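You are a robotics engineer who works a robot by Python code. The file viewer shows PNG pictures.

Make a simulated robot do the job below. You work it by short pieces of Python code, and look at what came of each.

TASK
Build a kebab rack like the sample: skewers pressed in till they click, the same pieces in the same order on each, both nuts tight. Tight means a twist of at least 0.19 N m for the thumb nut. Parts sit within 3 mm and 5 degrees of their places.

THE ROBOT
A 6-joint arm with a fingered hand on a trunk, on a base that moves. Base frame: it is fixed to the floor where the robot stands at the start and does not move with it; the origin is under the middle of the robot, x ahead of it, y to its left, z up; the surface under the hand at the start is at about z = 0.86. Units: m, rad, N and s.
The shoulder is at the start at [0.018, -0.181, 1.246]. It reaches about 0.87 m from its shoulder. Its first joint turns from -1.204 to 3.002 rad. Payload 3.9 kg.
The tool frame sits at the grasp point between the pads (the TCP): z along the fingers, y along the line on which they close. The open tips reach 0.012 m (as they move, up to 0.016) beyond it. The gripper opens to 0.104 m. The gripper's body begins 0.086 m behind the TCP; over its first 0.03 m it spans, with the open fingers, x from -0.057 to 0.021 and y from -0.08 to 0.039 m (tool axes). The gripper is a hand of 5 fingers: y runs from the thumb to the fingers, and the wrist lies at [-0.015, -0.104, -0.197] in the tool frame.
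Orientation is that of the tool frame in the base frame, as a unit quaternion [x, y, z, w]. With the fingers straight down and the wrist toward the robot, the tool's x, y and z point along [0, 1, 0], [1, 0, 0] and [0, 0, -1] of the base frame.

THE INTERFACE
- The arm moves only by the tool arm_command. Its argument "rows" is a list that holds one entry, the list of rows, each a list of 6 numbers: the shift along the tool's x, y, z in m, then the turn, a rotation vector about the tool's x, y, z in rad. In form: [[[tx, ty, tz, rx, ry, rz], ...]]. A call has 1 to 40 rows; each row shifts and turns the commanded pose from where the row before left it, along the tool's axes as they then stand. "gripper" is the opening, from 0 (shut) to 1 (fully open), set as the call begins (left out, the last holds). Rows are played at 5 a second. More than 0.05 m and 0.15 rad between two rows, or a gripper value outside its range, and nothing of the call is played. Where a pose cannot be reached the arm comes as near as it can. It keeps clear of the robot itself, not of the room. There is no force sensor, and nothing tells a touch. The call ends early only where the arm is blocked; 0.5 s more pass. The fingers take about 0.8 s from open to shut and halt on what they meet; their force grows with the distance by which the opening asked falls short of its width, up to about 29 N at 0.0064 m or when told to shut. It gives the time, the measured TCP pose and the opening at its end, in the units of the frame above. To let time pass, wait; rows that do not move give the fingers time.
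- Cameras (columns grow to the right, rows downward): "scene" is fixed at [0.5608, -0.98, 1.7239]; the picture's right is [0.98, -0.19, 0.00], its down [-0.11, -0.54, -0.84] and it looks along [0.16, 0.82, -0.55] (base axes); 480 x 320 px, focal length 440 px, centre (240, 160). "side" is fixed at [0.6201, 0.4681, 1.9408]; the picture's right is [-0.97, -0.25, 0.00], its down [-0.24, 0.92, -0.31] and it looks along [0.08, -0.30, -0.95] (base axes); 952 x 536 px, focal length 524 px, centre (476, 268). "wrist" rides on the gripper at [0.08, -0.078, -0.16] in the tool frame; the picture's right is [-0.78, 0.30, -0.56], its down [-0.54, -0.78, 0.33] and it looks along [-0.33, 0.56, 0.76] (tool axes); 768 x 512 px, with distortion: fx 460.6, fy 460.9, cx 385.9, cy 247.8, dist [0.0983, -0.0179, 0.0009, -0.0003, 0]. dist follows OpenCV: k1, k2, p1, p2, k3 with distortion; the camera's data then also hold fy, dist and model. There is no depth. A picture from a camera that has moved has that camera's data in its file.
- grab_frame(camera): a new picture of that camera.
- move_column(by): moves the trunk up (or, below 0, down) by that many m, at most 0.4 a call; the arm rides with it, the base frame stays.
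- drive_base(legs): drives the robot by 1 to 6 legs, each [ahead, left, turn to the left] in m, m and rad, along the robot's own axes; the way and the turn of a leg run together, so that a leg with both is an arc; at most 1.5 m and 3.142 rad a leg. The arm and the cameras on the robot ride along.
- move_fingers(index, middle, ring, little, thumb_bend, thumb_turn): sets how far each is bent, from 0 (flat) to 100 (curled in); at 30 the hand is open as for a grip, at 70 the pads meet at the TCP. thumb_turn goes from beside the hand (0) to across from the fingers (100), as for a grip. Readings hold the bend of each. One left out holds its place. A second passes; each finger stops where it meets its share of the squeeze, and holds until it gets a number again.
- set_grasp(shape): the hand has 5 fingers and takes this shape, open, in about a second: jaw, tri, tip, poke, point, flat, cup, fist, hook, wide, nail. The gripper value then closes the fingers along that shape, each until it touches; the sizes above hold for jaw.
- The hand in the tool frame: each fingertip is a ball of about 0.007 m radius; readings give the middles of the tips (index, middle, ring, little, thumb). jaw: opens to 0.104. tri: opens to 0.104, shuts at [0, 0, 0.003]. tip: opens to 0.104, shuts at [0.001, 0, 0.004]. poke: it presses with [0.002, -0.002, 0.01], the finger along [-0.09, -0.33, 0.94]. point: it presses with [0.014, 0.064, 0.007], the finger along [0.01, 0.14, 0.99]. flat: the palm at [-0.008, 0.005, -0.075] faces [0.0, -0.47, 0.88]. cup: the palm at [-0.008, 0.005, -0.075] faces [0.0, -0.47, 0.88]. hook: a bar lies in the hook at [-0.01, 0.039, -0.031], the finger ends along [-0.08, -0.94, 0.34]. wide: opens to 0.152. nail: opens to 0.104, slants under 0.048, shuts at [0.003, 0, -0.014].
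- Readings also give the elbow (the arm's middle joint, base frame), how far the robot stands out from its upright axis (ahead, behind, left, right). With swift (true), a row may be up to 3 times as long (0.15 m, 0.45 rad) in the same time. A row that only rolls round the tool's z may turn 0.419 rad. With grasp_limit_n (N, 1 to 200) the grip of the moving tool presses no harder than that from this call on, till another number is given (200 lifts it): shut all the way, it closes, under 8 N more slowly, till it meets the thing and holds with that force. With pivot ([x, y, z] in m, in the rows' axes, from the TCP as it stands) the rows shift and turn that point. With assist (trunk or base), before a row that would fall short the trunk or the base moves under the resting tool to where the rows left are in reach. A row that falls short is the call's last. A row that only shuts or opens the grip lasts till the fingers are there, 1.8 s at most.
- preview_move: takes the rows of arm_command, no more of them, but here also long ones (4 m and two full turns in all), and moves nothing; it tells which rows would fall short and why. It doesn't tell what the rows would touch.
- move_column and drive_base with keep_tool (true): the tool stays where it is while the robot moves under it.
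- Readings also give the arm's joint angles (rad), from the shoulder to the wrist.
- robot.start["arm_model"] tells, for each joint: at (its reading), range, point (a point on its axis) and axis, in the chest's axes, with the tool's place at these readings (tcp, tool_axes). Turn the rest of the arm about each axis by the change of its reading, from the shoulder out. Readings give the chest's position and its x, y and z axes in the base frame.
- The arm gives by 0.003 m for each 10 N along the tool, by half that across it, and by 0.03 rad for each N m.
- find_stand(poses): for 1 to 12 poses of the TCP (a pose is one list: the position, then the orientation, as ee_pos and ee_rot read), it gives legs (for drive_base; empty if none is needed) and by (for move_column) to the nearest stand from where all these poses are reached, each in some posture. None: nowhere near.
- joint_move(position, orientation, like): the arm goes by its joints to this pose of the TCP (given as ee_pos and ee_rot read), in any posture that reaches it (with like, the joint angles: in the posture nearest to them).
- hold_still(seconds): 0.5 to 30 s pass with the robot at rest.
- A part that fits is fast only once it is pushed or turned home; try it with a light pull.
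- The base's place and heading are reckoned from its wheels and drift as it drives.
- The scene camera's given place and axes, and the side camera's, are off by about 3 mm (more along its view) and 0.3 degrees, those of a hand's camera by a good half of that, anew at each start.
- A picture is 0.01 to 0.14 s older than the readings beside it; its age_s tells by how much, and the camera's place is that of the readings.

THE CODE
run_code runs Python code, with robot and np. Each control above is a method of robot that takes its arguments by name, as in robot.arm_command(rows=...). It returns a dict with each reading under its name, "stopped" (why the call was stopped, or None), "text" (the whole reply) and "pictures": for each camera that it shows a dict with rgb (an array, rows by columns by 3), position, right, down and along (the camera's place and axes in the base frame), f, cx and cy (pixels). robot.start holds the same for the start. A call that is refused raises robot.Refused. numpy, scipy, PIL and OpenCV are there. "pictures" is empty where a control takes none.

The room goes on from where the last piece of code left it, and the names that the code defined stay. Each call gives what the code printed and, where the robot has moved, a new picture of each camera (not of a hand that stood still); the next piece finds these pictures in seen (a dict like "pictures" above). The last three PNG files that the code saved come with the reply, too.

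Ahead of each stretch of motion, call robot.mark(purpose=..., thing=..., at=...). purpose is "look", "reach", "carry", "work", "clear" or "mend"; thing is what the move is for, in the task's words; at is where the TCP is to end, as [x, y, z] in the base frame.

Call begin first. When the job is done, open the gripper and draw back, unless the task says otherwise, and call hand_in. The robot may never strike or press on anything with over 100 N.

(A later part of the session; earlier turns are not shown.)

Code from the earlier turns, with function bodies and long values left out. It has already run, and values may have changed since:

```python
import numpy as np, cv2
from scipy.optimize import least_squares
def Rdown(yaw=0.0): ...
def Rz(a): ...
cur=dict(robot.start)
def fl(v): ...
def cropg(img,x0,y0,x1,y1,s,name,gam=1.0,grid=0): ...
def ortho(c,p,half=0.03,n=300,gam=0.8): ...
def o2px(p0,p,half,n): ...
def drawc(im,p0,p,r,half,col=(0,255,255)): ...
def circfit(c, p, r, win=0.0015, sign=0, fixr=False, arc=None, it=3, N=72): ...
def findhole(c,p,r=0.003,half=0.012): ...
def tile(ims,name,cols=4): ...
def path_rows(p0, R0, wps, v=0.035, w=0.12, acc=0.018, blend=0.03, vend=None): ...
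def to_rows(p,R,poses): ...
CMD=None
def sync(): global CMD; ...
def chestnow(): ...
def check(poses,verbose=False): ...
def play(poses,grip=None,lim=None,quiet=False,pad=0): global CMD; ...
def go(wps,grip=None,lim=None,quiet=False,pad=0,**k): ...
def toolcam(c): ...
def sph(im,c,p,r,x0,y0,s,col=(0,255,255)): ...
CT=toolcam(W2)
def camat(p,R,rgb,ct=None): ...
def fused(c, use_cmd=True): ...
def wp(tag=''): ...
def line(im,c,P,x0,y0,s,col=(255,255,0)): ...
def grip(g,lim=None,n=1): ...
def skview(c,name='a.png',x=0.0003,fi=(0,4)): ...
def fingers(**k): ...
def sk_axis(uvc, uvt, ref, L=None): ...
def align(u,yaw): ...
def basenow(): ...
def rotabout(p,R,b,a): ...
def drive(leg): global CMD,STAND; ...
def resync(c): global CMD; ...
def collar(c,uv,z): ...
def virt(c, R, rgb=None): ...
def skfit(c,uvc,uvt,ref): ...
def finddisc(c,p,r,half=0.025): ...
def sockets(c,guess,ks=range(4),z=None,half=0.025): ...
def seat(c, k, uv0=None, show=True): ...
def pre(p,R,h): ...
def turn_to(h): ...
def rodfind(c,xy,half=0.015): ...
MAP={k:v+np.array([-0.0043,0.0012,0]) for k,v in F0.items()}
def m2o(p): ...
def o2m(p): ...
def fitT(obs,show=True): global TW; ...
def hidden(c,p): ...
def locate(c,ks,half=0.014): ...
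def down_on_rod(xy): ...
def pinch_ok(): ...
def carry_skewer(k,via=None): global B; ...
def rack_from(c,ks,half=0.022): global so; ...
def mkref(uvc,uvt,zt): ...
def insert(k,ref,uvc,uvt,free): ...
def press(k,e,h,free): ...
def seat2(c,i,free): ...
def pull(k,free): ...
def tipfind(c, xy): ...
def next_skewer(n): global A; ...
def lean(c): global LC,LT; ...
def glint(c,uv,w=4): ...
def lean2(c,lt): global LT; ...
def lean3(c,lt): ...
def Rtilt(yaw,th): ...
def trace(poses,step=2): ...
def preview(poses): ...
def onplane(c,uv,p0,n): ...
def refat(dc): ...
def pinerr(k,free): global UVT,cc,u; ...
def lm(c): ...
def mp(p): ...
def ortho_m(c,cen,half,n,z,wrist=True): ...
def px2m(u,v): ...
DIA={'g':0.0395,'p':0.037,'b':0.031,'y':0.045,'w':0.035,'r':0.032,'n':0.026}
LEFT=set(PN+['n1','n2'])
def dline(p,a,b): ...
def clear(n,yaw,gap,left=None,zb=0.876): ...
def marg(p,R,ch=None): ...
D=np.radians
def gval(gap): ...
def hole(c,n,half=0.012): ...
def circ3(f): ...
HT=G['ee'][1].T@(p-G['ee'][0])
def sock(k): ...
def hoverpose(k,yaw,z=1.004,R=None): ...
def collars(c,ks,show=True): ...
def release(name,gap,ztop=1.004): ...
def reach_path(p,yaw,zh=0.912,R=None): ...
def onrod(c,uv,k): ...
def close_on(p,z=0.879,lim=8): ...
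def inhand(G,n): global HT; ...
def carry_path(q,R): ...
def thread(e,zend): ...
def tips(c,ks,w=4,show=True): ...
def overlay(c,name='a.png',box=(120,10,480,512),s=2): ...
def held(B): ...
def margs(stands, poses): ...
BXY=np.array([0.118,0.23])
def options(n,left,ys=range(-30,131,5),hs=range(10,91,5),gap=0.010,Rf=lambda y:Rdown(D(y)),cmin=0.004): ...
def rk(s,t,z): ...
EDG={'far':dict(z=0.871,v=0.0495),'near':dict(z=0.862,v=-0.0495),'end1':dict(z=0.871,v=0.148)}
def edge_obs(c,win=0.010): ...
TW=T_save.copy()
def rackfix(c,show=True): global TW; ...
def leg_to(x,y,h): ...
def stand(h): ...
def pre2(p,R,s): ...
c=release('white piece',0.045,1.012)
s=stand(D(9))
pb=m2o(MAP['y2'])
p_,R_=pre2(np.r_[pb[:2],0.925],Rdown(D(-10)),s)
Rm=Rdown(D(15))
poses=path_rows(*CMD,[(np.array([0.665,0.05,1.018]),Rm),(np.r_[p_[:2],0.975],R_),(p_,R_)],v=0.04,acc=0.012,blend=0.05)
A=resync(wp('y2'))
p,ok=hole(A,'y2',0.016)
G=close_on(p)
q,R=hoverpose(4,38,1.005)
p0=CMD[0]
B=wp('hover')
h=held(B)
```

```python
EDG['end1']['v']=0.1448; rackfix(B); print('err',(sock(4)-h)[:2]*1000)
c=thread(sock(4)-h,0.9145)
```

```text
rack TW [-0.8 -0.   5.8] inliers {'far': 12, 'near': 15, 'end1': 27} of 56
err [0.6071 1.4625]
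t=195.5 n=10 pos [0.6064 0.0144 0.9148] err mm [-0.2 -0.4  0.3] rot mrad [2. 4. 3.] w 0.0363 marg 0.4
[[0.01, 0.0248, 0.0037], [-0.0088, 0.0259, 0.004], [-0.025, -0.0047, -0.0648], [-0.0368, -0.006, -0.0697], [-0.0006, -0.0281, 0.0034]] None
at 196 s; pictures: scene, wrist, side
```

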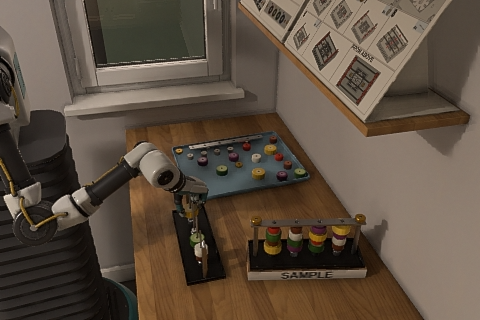

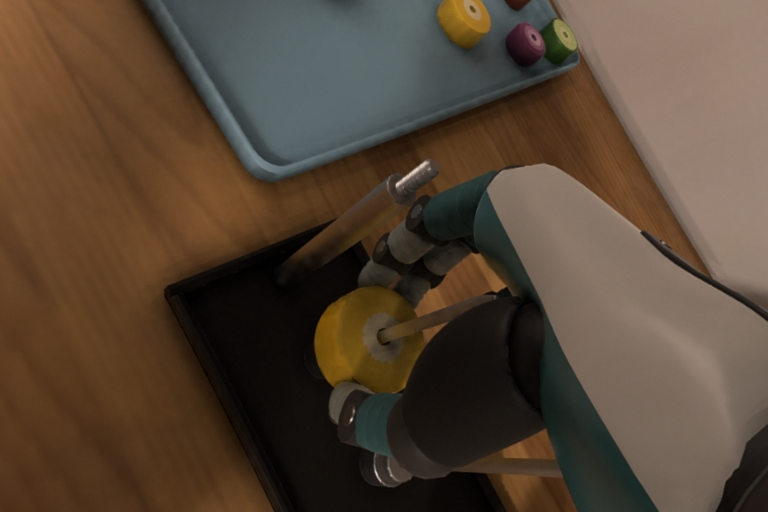

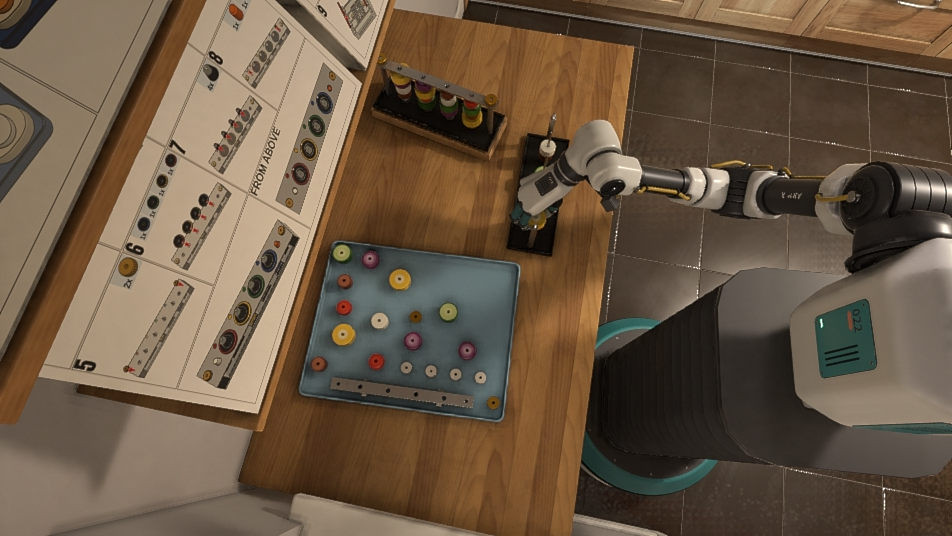

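```python
NAME={'g':'green piece','p':'purple piece','b':'brown piece','y':'yellow piece','w':'white piece','r':'red piece'}
def trayfix(c,half=0.016):
    obs={}
    for k in list(LEFT)+['h0','h1','h2','h3','h4','h5']:
        g=m2o(MAP[k])
        if k[0]=='n' or hidden(c,g) or np.linalg.norm(g-c['position'])>0.42: continue
        r0=0.0047 if k in('h1','h2','h3','h4') else 0.0034
        p,rr,e=findhole(c,g,r0,half)
        if e<0.12 and abs(rr-r0)<0.0004: obs[k]=p
    if obs: fitT(obs)
    return obs
def fetch(n,yaw,h,gap=0.010,R=None,zh=0.912):
    global A
    R=Rdown(D(yaw)) if R is None else R
    robot.mark(purpose='reach',thing=NAME[n[0]],at=fl(np.r_[m2o(MAP[n])[:2],0.879]))
    drive(leg_to(*stand(D(h)))); A=resync(wp('turned')); obs=trayfix(A)
    p=obs.get(n,m2o(MAP[n])); q=np.r_[p[:2],zh]-R@np.array([0,-0.0022,0]); q[2]=zh
    d=q[:2]-CMD[0][:2]; L=np.linalg.norm(d)
    poses=path_rows(*CMD,[(np.r_[q[:2],min(CMD[0][2]-0.02,zh+0.05)],R),(q,R)],v=0.04,acc=0.012,blend=0.04)
    m=check(poses+[(np.r_[q[:2],0.879],R)])[0]; print('margin',m)
    if m<0.2: preview(poses+[(np.r_[q[:2],0.879],R)])
    play(poses,grip=gval(DIA[n[0]]+gap))
    A=wp(n); p,ok=hole(A,n); return p,ok
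c=release('yellow piece',0.054,1.014); cropg(c['rgb'],180,200,480,500,3,'a.png',0.7,20)
p,ok=fetch('p3',25,33)
```

```text
t=198.0 n=7 pos [0.6066 0.0147 1.0152] err mm [ 0.  -0.1  1.2] rot mrad [2. 4. 3.] w 0.0536 marg 0.39
t 199.5 base [0.1142 0.23   0.577 ] pos [0.6513 0.2352 1.0138] err [ 3.5  2.  -0.2] rot [-3.  5.  3.]
TW [ 1.  -0.3  3.7] {'p3': [0.0, 0.2], 'h0': [0.5, -0.3], 'h1': [-0.4, 0.0]}
margin 0.3593924190105433
t=202.4 n=9 pos [0.6766 0.3147 0.9115] err mm [-1.6 -1.8 -0.5] rot mrad [ 3. -2.  3.] w 0.0468 marg 0.36
p3 hole [0.6744 0.3169 0.8837] vs map mm [-1.8  1.5] r 3.47 0.02
at 202 s; pictures: scene, wrist, side, a.png
```

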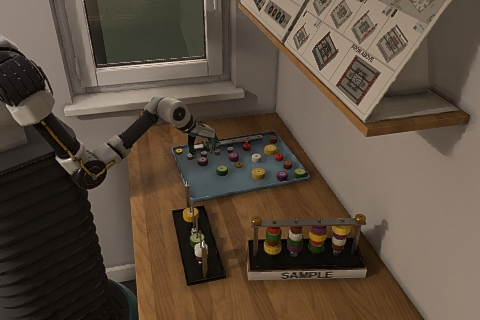

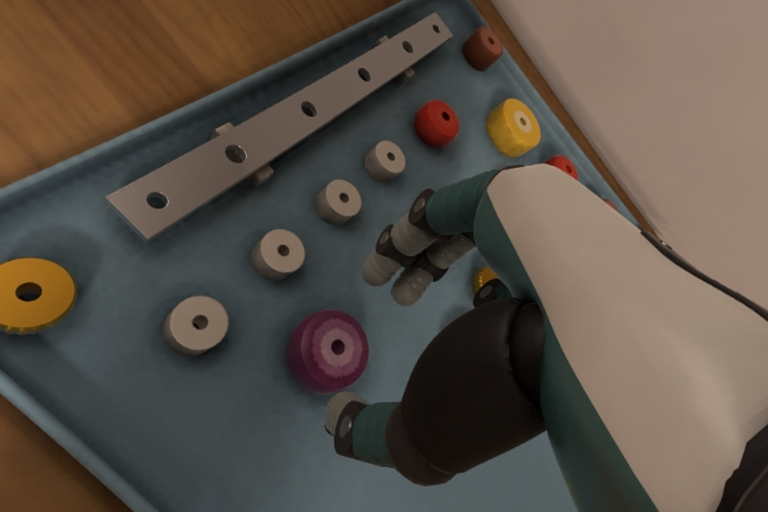

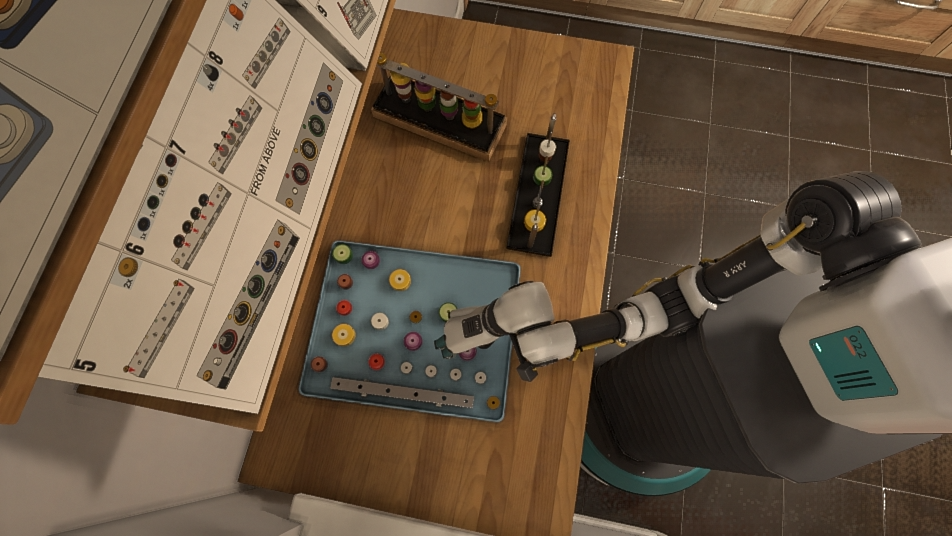

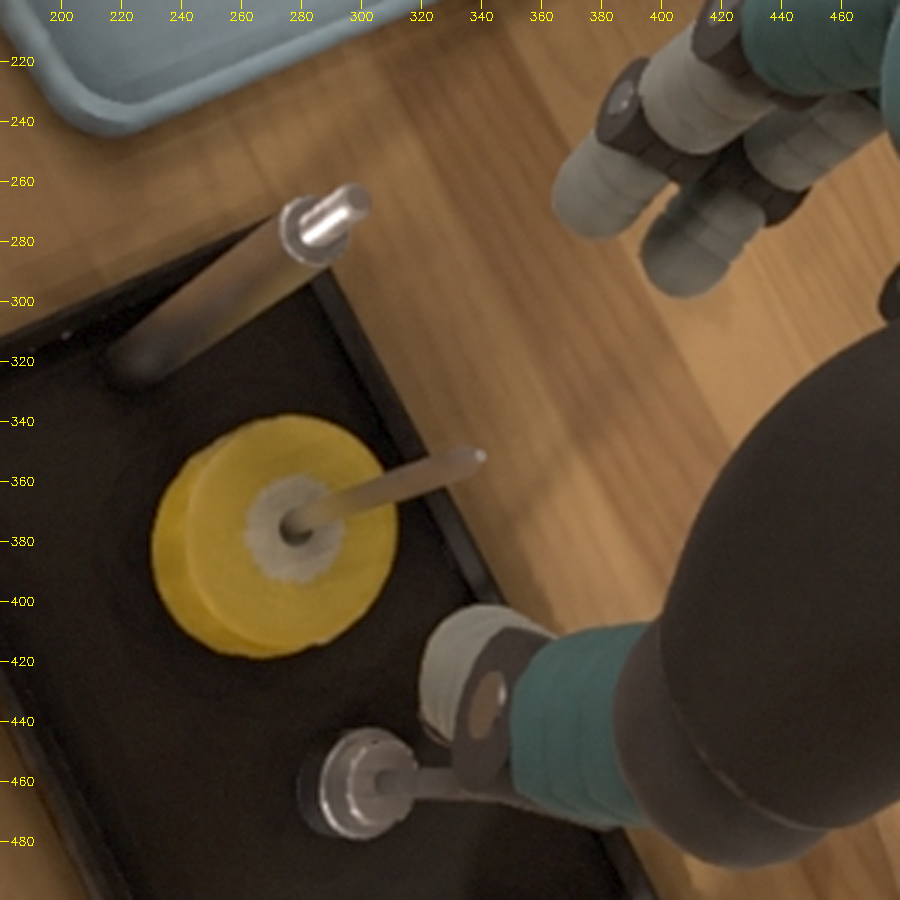

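```python
def bring(n,k,yaw,h,zend,R=None,z=1.012):
    global B
    q,R=hoverpose(k,yaw,z,R); s=stand(D(h)); p_,R_=pre2(q,R,s); p0=CMD[0]
    robot.mark(purpose='carry',thing=NAME[n[0]],at=fl(np.r_[q[:2],zend]))
    poses=path_rows(*CMD,[(p0+[0,0,0.055],CMD[1]),(p_,R_)],v=0.04,acc=0.012,blend=0.045)
    play(poses); drive(leg_to(*s)); B=resync(wp('hover')); rackfix(B); tips(B,[1,2,3,4],3); h_=held(B); e=sock(k)-h_; print('err mm',e[:2]*1000,cur['fingertips'][0],cur['fingertips'][4]); return e
def thread2(e,zend,zin=0.996):
    q=CMD[0]+[e[0],e[1],0]; R=CMD[1]; z0=CMD[0][2]; ps=[]
    if np.linalg.norm(e[:2])>0.003: ps.append((np.r_[CMD[0][:2]+0.6*e[:2],z0-0.003],R))
    ps+=[(np.r_[q[:2],z],R) for z in (zin+0.009,zin+0.004,zin-0.002,zin-0.009) if z<z0]
    ps+=path_rows(*ps[-1],[(np.r_[q[:2],zend],R)],v=0.018,acc=0.011,vend=0.004)
    play(ps); c=wp('down'); print(cur['fingertips'],cur['stopped']); return c
G=close_on(p,0.878); inhand(G,'p3'); cropg(G['rgb'],280,240,480,420,3,'a.png',0.8,20)
e=bring('p3',3,39,8,0.914)
```

```text
t=203.6 n=4 pos [0.6738 0.3155 0.8779] err mm [-2.6 -2.3 -0.1] rot mrad [3. 1. 3.] w 0.0468 marg 0.37
t 205.2 w 0.031 [58.0, 58.0, 98.0, 100.0, 58.0, 100.0] [0.0088, 0.0226, 0.0043] [-0.0088, 0.022, 0.0037] [-0.0003, -0.0239, 0.0025] err [-2.4 -2.3 -0.1]
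in tool [ 0.0006 -0.0023 -0.0053] r 3.5 0.02 fingers [0.0008 0.    ] 0.017
t=208.2 n=10 pos [0.6812 0.1915 1.0141] err mm [-0.7 -1.2  2.1] rot mrad [-4. -1.  1.] w 0.0302 marg 0.37
t 210.0 base [0.1188 0.227  0.141 ] pos [ 0.613  -0.0434  1.0129] err [-4.7  3.2  0.9] rot [-4. -0. -5.]
rack TW [0.7 1.  5.6] inliers {'far': 26, 'near': 17, 'end1': 21} of 79
tip 2 [392.9 459.8] [ 0.31 -0.56]
tip 4 [280.4 239.7] [ 0.15 -0.07]
hole [ 0.6111 -0.0443  1.0178] shift in hand mm [-0.1  -0.14  0.  ] 3.45 0.02
err mm [-0.389   1.3296] [0.0088, 0.0226, 0.0043] [0.0005, -0.0237, 0.003]
at 210 s; pictures: scene, wrist, side, a.png
```

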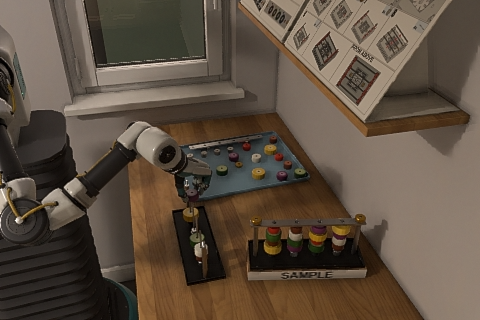

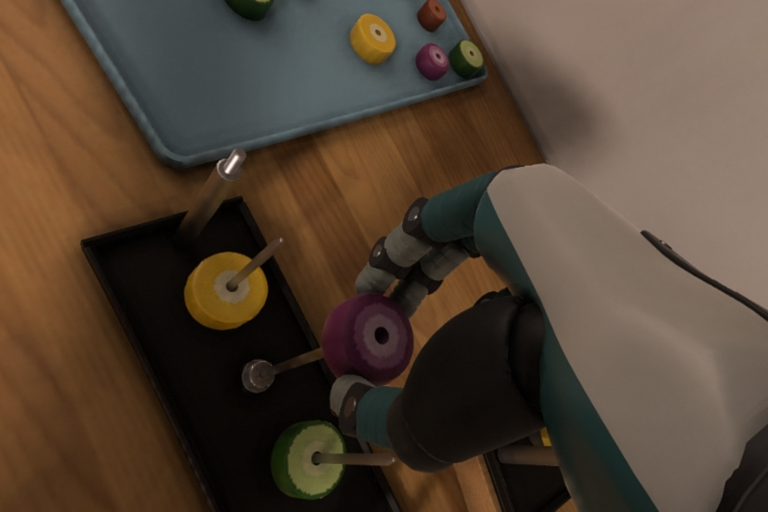

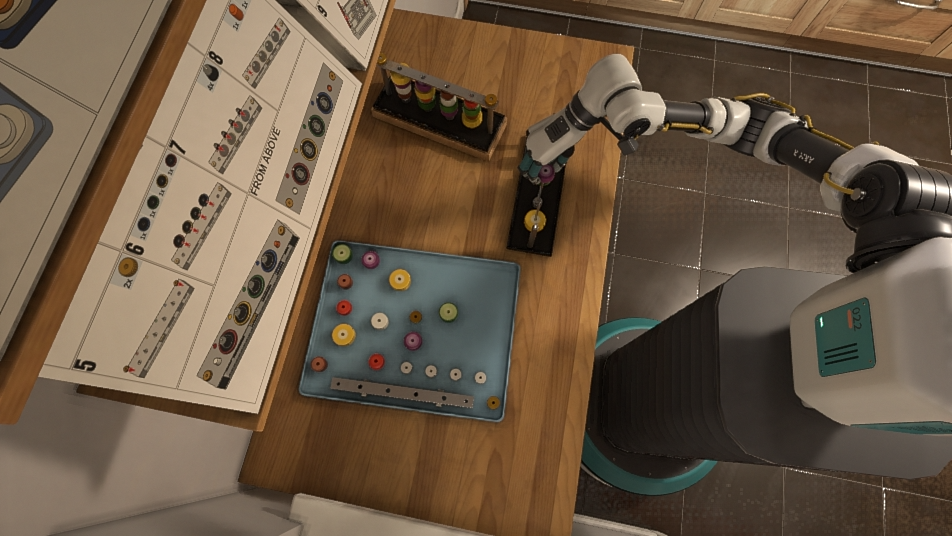

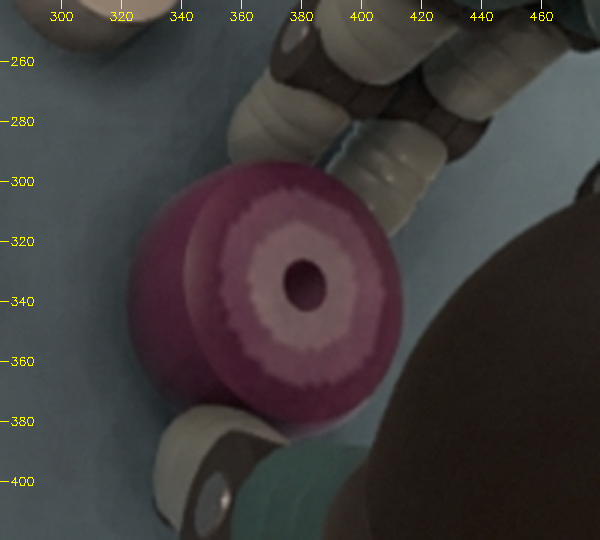

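```python
c=thread2(e+[0.0002,-0.0003,0],0.9145)
def rodoff(c):
    p,R=c['ee']; h,rr,e=findhole(c,p+R@HT,0.0035,0.01); return np.round((R.T@(h-p)-HT)*1000,2)
print(rodoff(c))
```

```text
t=212.5 n=10 pos [ 0.6127 -0.0424  0.9144] err mm [-0.4 -0.3 -0.1] rot mrad [-1. -2.  2.] w 0.0305 marg 0.49
[[0.0088, 0.0226, 0.0043], [-0.0088, 0.022, 0.0037], [-0.0251, -0.0032, -0.0656], [-0.037, -0.0043, -0.0701], [0.0005, -0.0237, 0.003]] None
[-2.45 -3.1   0.01]
at 213 s; pictures: scene, wrist, side
```

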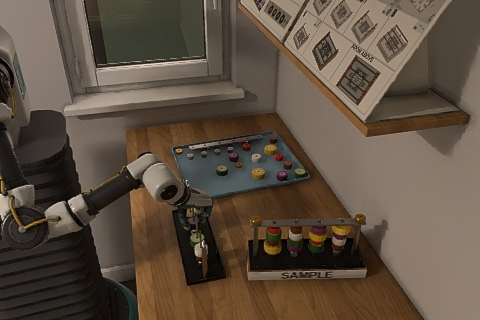

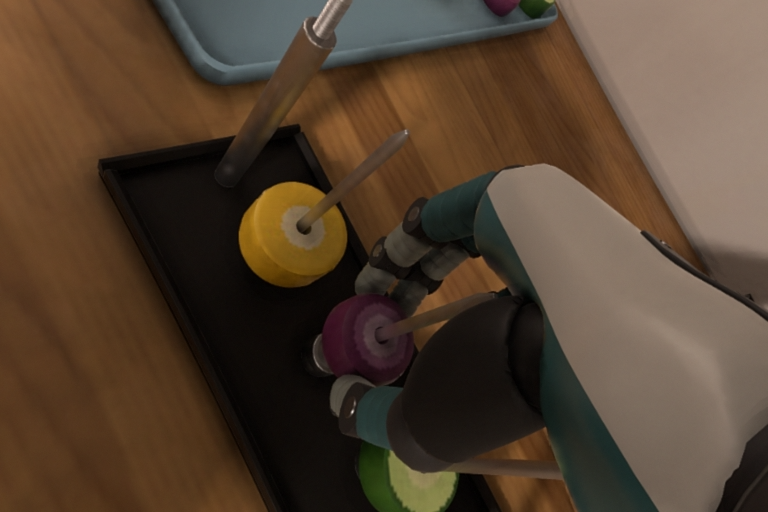

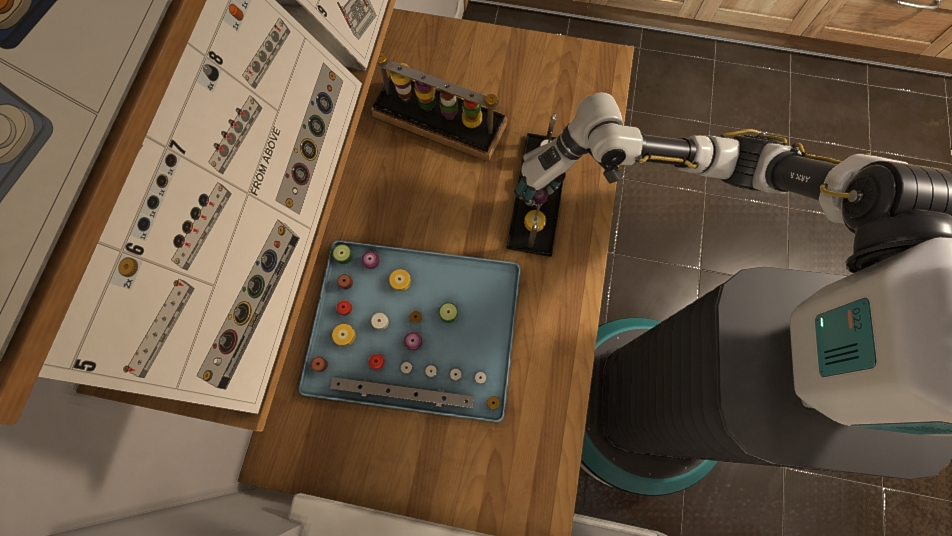

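```python
c=release('purple piece',0.046); cropg(c['rgb'],180,200,480,500,3,'a.png',0.7,20); rackfix(c)
pb=m2o(MAP['g2']); R=Rdown(D(55)); poses=reach_path(pb-R@np.array([0,-0.0022,0]),55); print(check(poses)[0]); preview(poses+[(np.r_[pb[:2],0.879],R)])
robot.mark(purpose='reach',thing='green piece',at=fl(np.r_[pb[:2],0.879]))
play(poses,grip=gval(0.051))
A=wp('g2'); p,ok=hole(A,'g2')
```

```text
t=215.1 n=7 pos [ 0.6126 -0.0434  1.0035] err mm [-0.5 -1.3 -0.5] rot mrad [-1. -2.  2.] w 0.0443 marg 0.5
rack TW [0.9 1.4 4.7] inliers {'far': 24, 'near': 28, 'end1': 21} of 76
0.216627964509956
every row is in reach
fingertips at the last pose, as now bent (base frame): [[0.741, 0.279, 0.875], [0.756, 0.27, 0.875], [0.748, 0.23, 0.934], [0.756, 0.223, 0.941], [0.714, 0.225, 0.876]]
t=218.4 n=12 pos [0.7335 0.2518 0.911 ] err mm [-1.9 -0.5 -1. ] rot mrad [-4. -1.  6.] w 0.0495 marg 0.22
g2 hole [0.7333 0.2474 0.8844] vs map mm [-0.8 -3. ] r 3.47 0.03
at 218 s; pictures: scene, wrist, side, a.png
```

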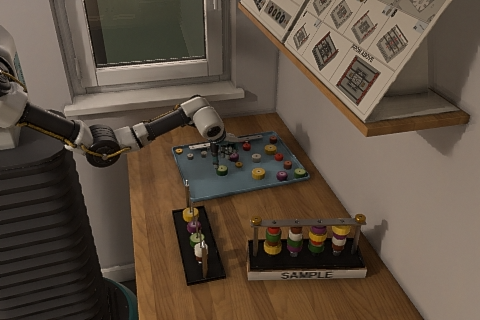

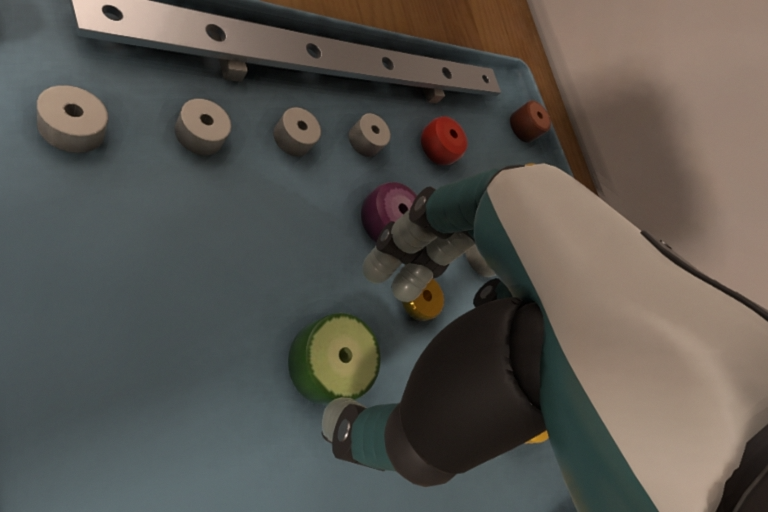

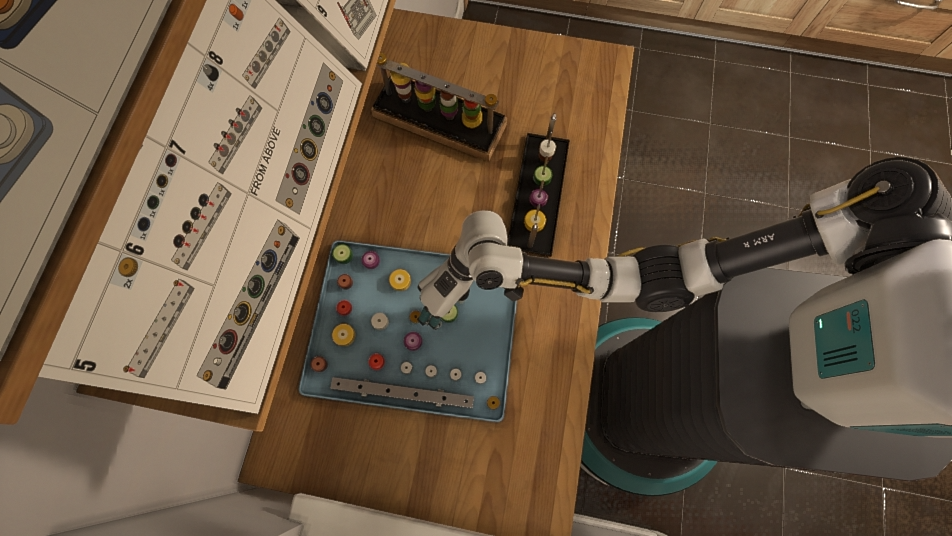

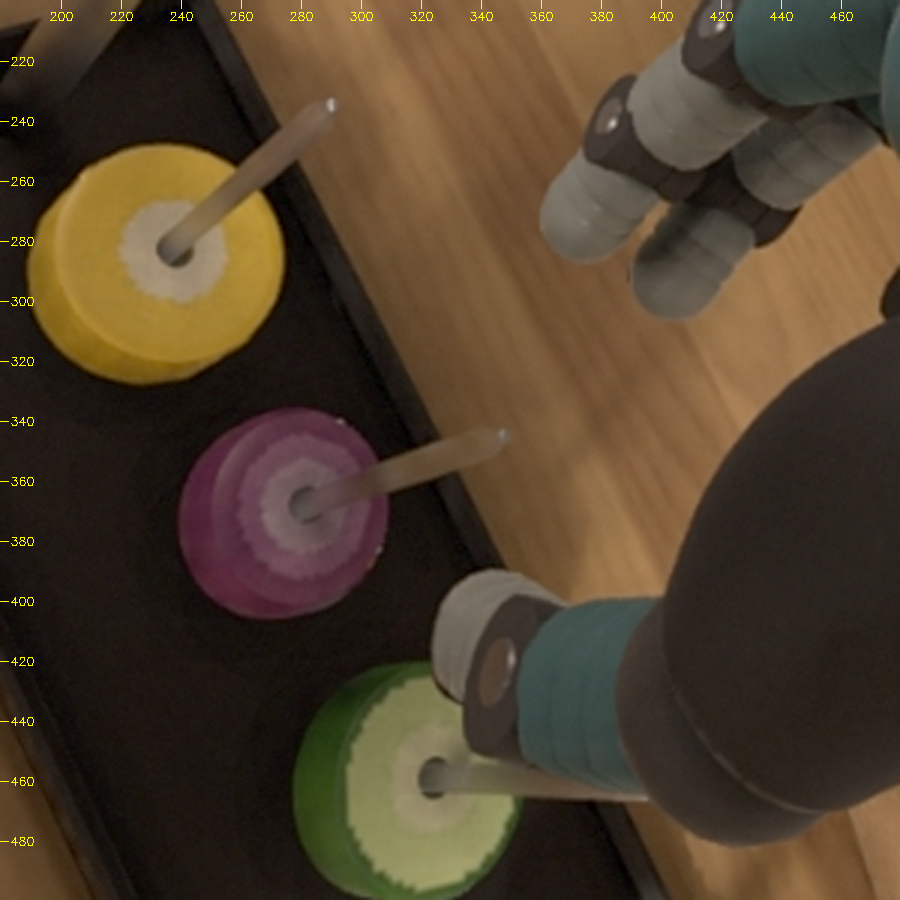

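```python
print('tops',onrod(c,(238,283),4),onrod(c,(282,367.7),3),onrod(c,(324.3,458.7),2))
G=close_on(p); inhand(G,'g2')
q,R=hoverpose(3,39,1.005)
robot.mark(purpose='carry',thing='green piece',at=fl(np.r_[q[:2],0.922]))
play(carry_path(q,R)); B=wp('hover'); rackfix(B); tips(B,[1,2,3,4],3); h=held(B); e=sock(3)-h; print(e*1000)
```

```text
tops 0.9043972422914359 0.9066118903454718 0.9034045077018363
t=219.6 n=4 pos [0.7315 0.2486 0.8796] err mm [-3.1 -0.6  0.6] rot mrad [-2.  1.  6.] w 0.0495 marg 0.23
t 220.7 w 0.0317 [58.0, 57.0, 96.0, 97.0, 58.0, 100.0] [0.0089, 0.0217, 0.0039] [-0.0088, 0.0242, 0.0044] [0.0001, -0.0253, 0.0039] err [-3.2 -0.6  1. ]
in tool [-0.0016 -0.0027 -0.0039] r 3.51 0.03 fingers [-0.0032 -0.0004] 0.0182
t=224.3 n=13 pos [ 0.6102 -0.0407  1.0043] err mm [-1.6 -0.6 -0.7] rot mrad [-1.  3.  1.] w 0.0328 marg 0.23
rack TW [0.2 0.  6.4] inliers {'far': 23, 'near': 22, 'end1': 21} of 73
tip 2 [404.3 466.8] [-1.93 -0.25]
tip 4 [293.  238.9] [ 0.09 -0.14]
hole [ 0.6112 -0.0444  1.009 ] shift in hand mm [-1.15  0.5  -0.  ] 3.46 0.03
[  -0.7362    0.9134 -131.2216]
at 224 s; pictures: scene, wrist, side
```

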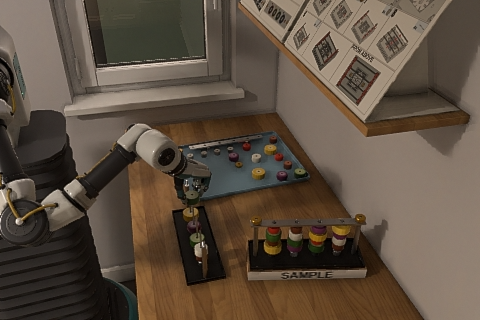

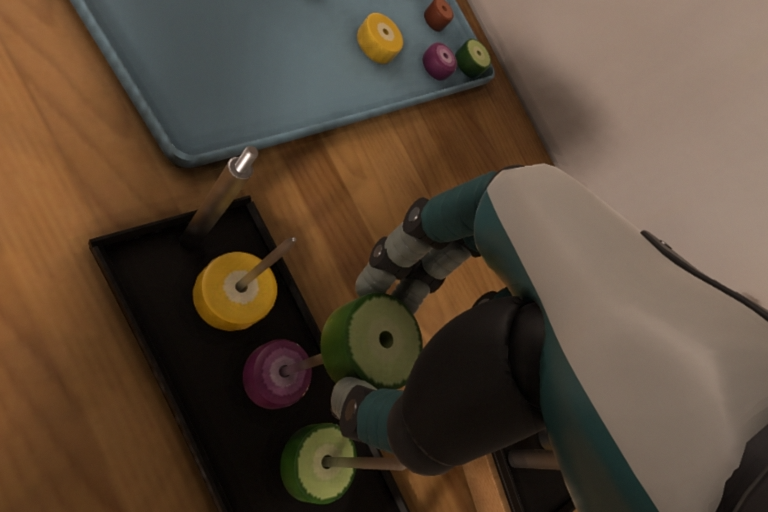

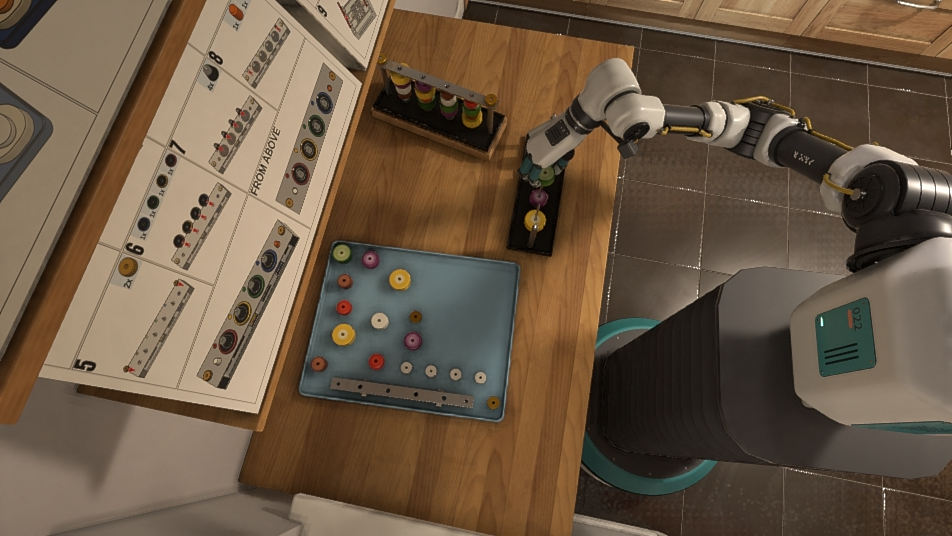

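```python
def close_on(p,z=0.879,lim=8):
    R=CMD[1]; pe=A['ee'][0]; q=CMD[0]+(np.r_[p[:2],z]-R@np.array([0.0,-0.0022,0])-pe)*[1,1,0]; q[2]=z+0.5*(CMD[0][2]-pe[2])
    go([(np.r_[q[:2],q[2]+0.018],R),(q,R)],v=0.014,acc=0.007,blend=0.006)
    grip(0,lim); return wp('grasp')
c=thread2(e,0.923)
```

```text
t=226.2 n=8 pos [ 0.6073 -0.0383  0.9221] err mm [-3.7  0.9 -0.9] rot mrad [-1.  3.  1.] w 0.0328 marg 0.49
[[0.0089, 0.0217, 0.0039], [-0.0096, 0.024, 0.0036], [-0.0243, -0.0048, -0.0652], [-0.0377, -0.0059, -0.071], [0.0001, -0.0253, 0.0039]] None
at 226 s; pictures: scene, wrist, side
```

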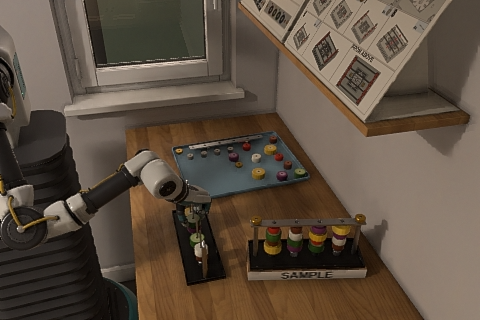

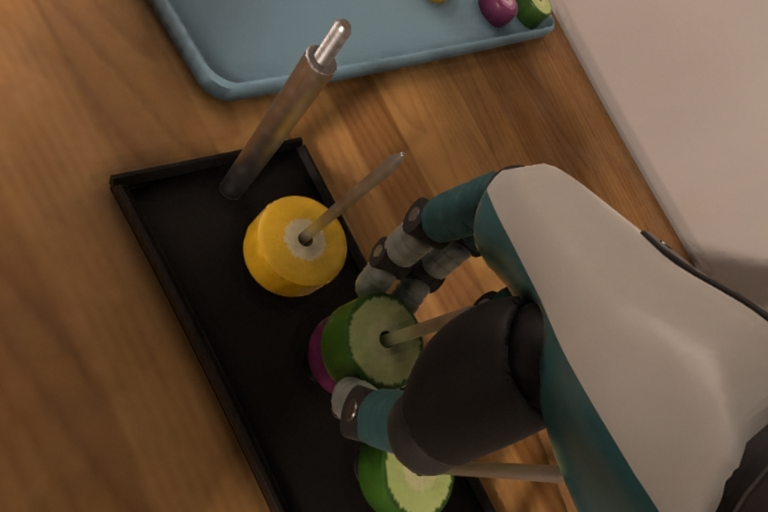

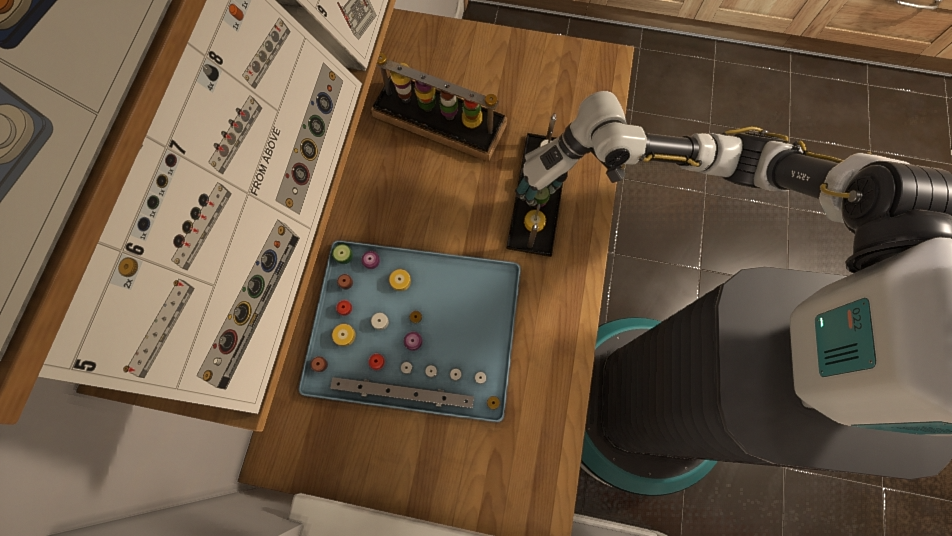

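```python
c=release('green piece',0.049,1.014); cropg(c['rgb'],180,200,480,500,2,'a.png',0.7,20); rackfix(c)
options('r2',LEFT,ys=range(0,70,10))
p,ok=fetch('r2',20,42)
```

```text
t=228.9 n=7 pos [ 0.6086 -0.0411  1.0165] err mm [-2.4 -1.9  2.5] rot mrad [-3.  4.  1.] w 0.0483 marg 0.47
rack TW [-0.5  0.3  7.1] inliers {'far': 24, 'near': 25, 'end1': 20} of 76
r2 y0:c15,h35..70,m0.61@60  y10:c15,h35..70,m0.62@55  y20:c17,h35..70,m0.62@55  y30:c17,h35..65,m0.59@55  y40:c13,h35..65,m0.55@55  y50:c10,h40..65,m0.50@55  y60:c8,h45..65,m0.44@60
t 230.8 base [0.1139 0.2308 0.729 ] pos [0.6767 0.2812 1.014 ] err [ 5.7 -1.1  0. ] rot [-6.  1.  7.]
TW [ 1.7 -0.1  2.5] {'h0': [0.5, -0.2], 'h1': [-0.3, 0.1], 'h2': [-0.0, 0.1]}
margin 0.49119918511682403
t=234.1 n=12 pos [0.8487 0.3816 0.913 ] err mm [-1.7 -1.   1. ] rot mrad [-0.  3.  1.] w 0.0413 marg 0.49
r2 hole [0.8456 0.3828 0.8855] vs map mm [-2.6  1. ] r 3.49 0.02
at 234 s; pictures: scene, wrist, side, a.png
```

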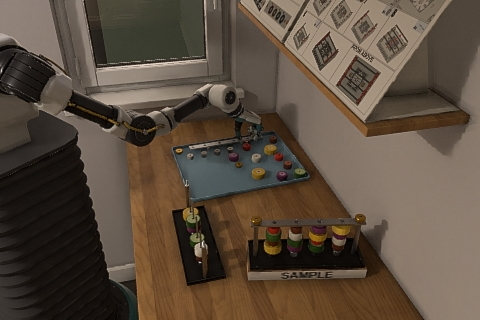

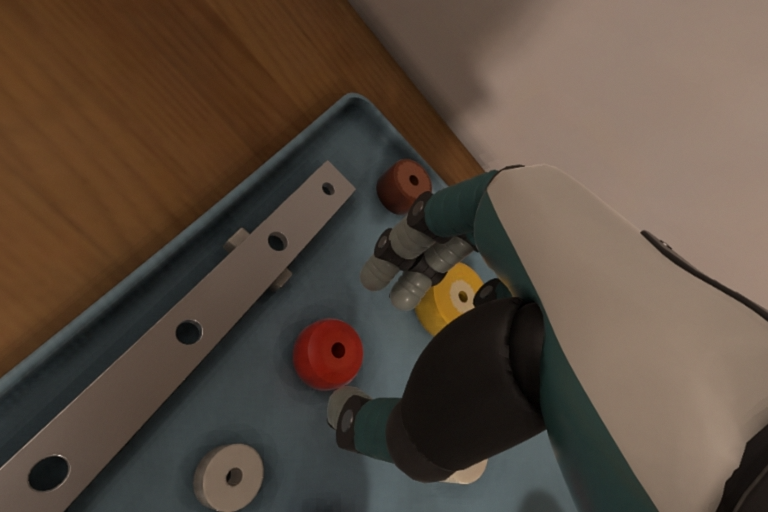

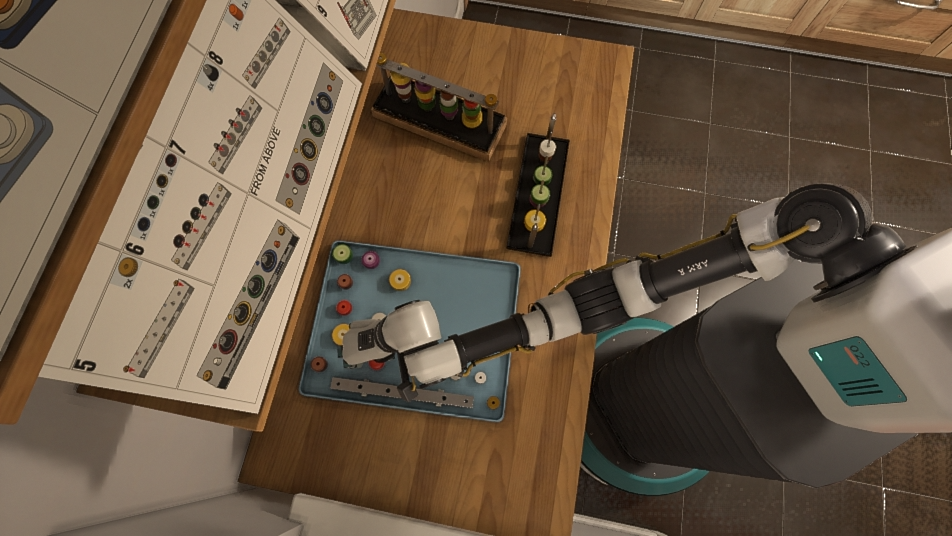

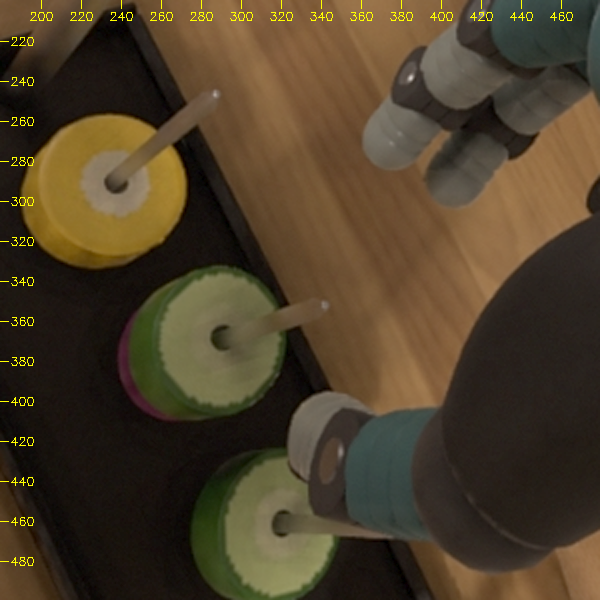

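```python
G=close_on(p,0.8787); inhand(G,'r2'); cropg(G['rgb'],280,240,480,420,3,'a.png',0.8,20)
e=bring('r2',2,39,4,0.921)
```

```text
t=235.3 n=4 pos [0.8472 0.3842 0.8773] err mm [-0.7  0.1 -1.1] rot mrad [-0.  3.  1.] w 0.0413 marg 0.6
t 236.9 w 0.0258 [61.0, 61.0, 98.0, 99.0, 59.0, 100.0] [0.0091, 0.019, 0.0035] [-0.0087, 0.0195, 0.004] [-0.0001, -0.0208, 0.0032] err [-0.8  0.1 -1.2]
in tool [ 0.0012 -0.0028 -0.0077] r 3.49 0.02 fingers [-0.0003  0.0002] 0.014
t=240.4 n=12 pos [0.7148 0.2754 1.0122] err mm [-0.3 -1.6  0.2] rot mrad [-6.  1. -4.] w 0.0243 marg 0.55
t 242.8 base [0.1139 0.2299 0.079 ] pos [ 0.6187 -0.0998  1.0133] err [-1.8 -2.7  1.3] rot [-3.  4. -8.]
rack TW [-0.1  1.2  4.2] inliers {'far': 34, 'near': 30, 'end1': 25} of 96
tip 1 [388.4 465.5] [-0.04 -0.96]
tip 3 [276.2 242.1] [ 0.12 -0.39]
tip 4 [219.9 135.4] [-0.07 -0.37]
hole [ 0.6159 -0.1004  1.0203] shift in hand mm [-0.14  0.12 -0.  ] 3.49 0.04
err mm [-2.4789  0.9373] [0.0091, 0.019, 0.0035] [-0.0001, -0.0208, 0.0032]
at 243 s; pictures: scene, wrist, side, a.png
```

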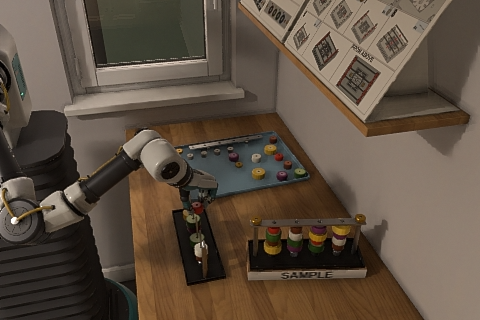

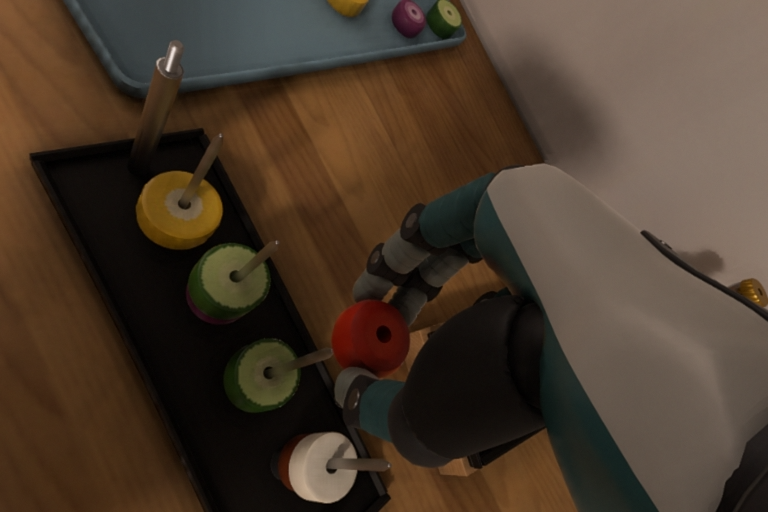

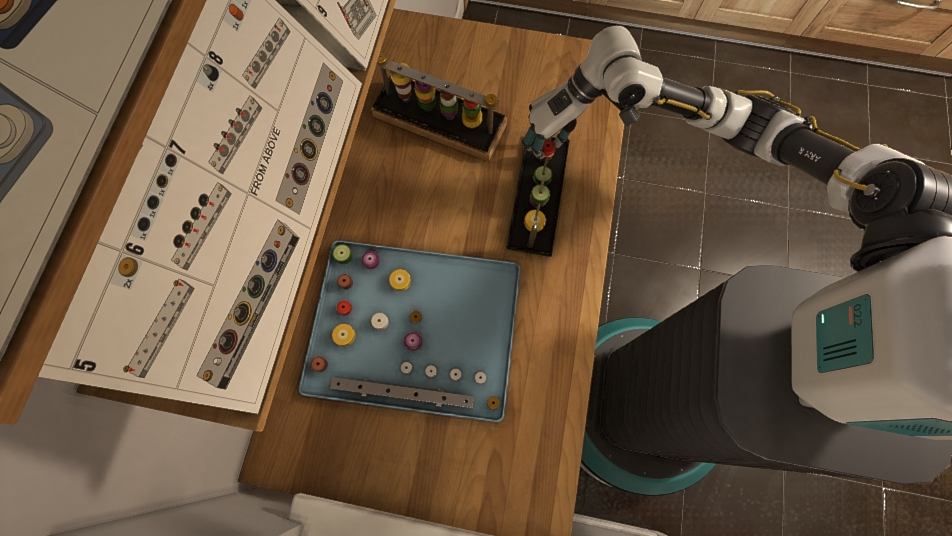

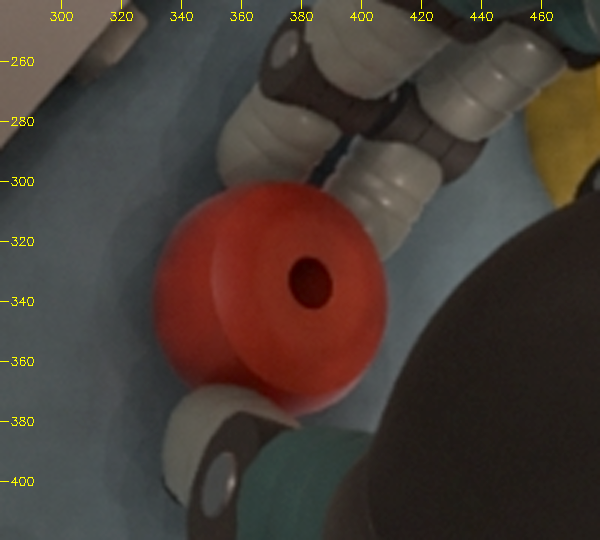

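```python
def inhand(G,n):
    global HT,HB
    p0,R=G['ee']; g=p0+R@np.array([0,-0.0025,0]); g[2]=MAP[n][2]
    p,rr,e=findhole(G,g,0.0035,0.011); H0=R.T@(p-p0); cf,rf=circ3(cur['fingertips']); d=H0-CT['position']; d/=d[2]
    dz=((cf+[0.00045,-0.002]-H0[:2])@d[:2]/0.0009**2)/(d[:2]@d[:2]/0.0009**2+1/0.0011**2); HT=H0+d*dz; HB=p0[2]-0.8652
    print('in tool',H0,'->',HT,'r',round(rr*1000,2),round(e,2),'fingers',cf,round(rf,4),'bottom',round(HB,4)); LEFT.discard(n)
    assert abs(rr-0.0035)<0.0004 and np.linalg.norm(H0[:2]-cf-[0.0005,-0.002])<0.003 and rf>DIA[n[0]]/2-0.0045
c=thread2(e+[-0.0007,-0.0004,0],0.919,0.995)
```

```text
t=245.5 n=11 pos [ 0.6148 -0.1004  0.9194] err mm [-0.6 -1.4  0.4] rot mrad [-1.  0.  3.] w 0.0251 marg 0.58
[[0.0091, 0.019, 0.0035], [-0.0092, 0.0188, 0.0032], [-0.0255, -0.0036, -0.0656], [-0.0369, -0.0058, -0.0705], [0.0014, -0.0206, 0.0027]] None
at 245 s; pictures: scene, wrist, side
```

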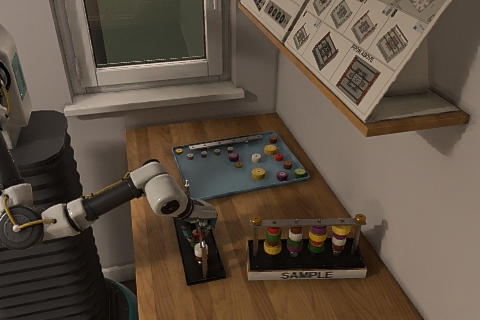

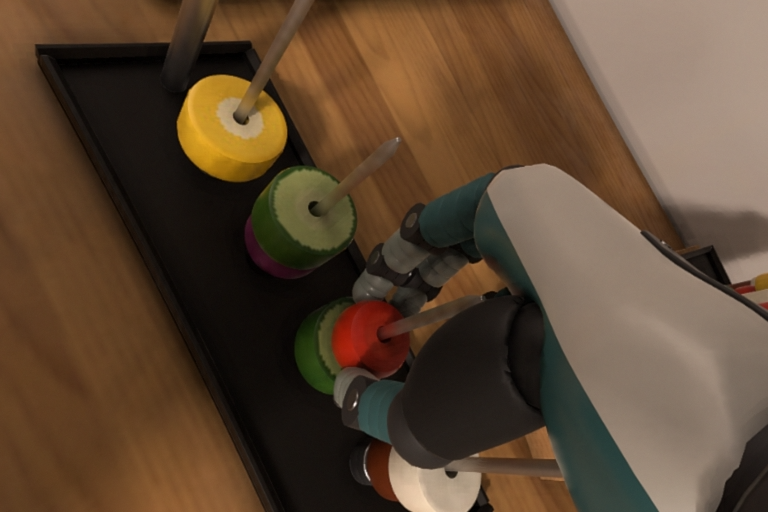

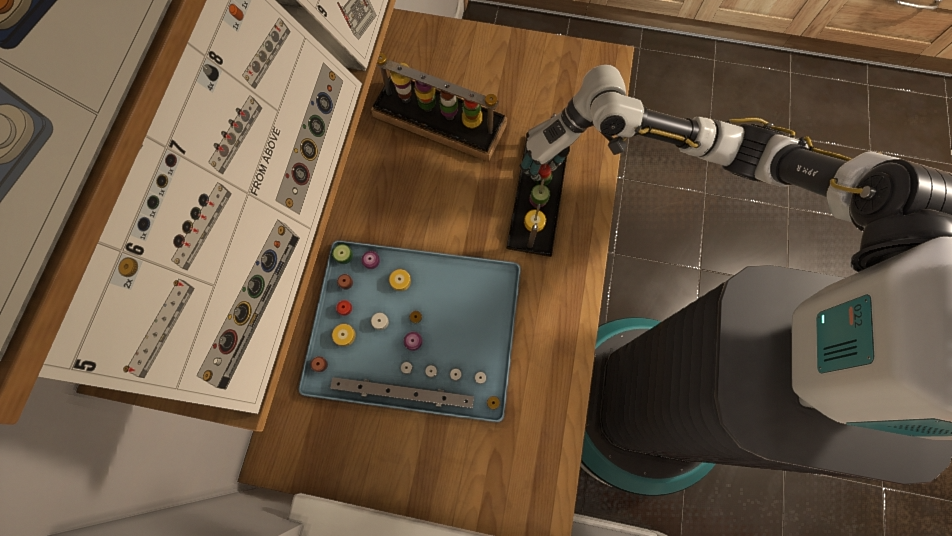

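```python
c=release('red piece',0.042,1.014); cropg(c['rgb'],180,200,480,500,2,'a.png',0.7,20); rackfix(c)
print(np.round(margs([(0.114,0.23,D(h_),0.06) for h_ in (50,55,60,65)],[(np.r_[MAP['b1'][:2],0.879],Rdown(D(y))) for y in (0,10,20)]),2))
p,ok=fetch('b1',8,59,gap=0.009)
```

```text
t=248.1 n=7 pos [ 0.6146 -0.0992  1.0143] err mm [-0.8 -0.2  0.3] rot mrad [-1.  0.  3.] w 0.0425 marg 0.58
rack TW [0.4 1.2 3.3] inliers {'far': 32, 'near': 34, 'end1': 23} of 97
[[0.   0.   0.  ]
 [0.01 0.   0.  ]
 [0.2  0.2  0.14]
 [0.25 0.24 0.2 ]]
t 251.1 base [0.1161 0.2278 1.025 ] pos [0.6738 0.4435 1.0144] err [-2.4  1.3  0.4] rot [-3. -2.  6.]
TW [ 2.2  0.5 -0.7] {'h0': [0.4, -0.2], 'h1': [-0.3, 0.0], 'h2': [-0.1, 0.0], 'h3': [0.1, 0.1]}
margin 0.5000297590993354
t=254.8 n=16 pos [0.9702 0.2381 0.9118] err mm [ 1.9  1.6 -0.2] rot mrad [-5. -3. -2.] w 0.0395 marg 0.61
b1 hole [0.9621 0.2392 0.8836] vs map mm [-4.1  3. ] r 3.51 0.02
at 255 s; pictures: scene, wrist, side, a.png
```

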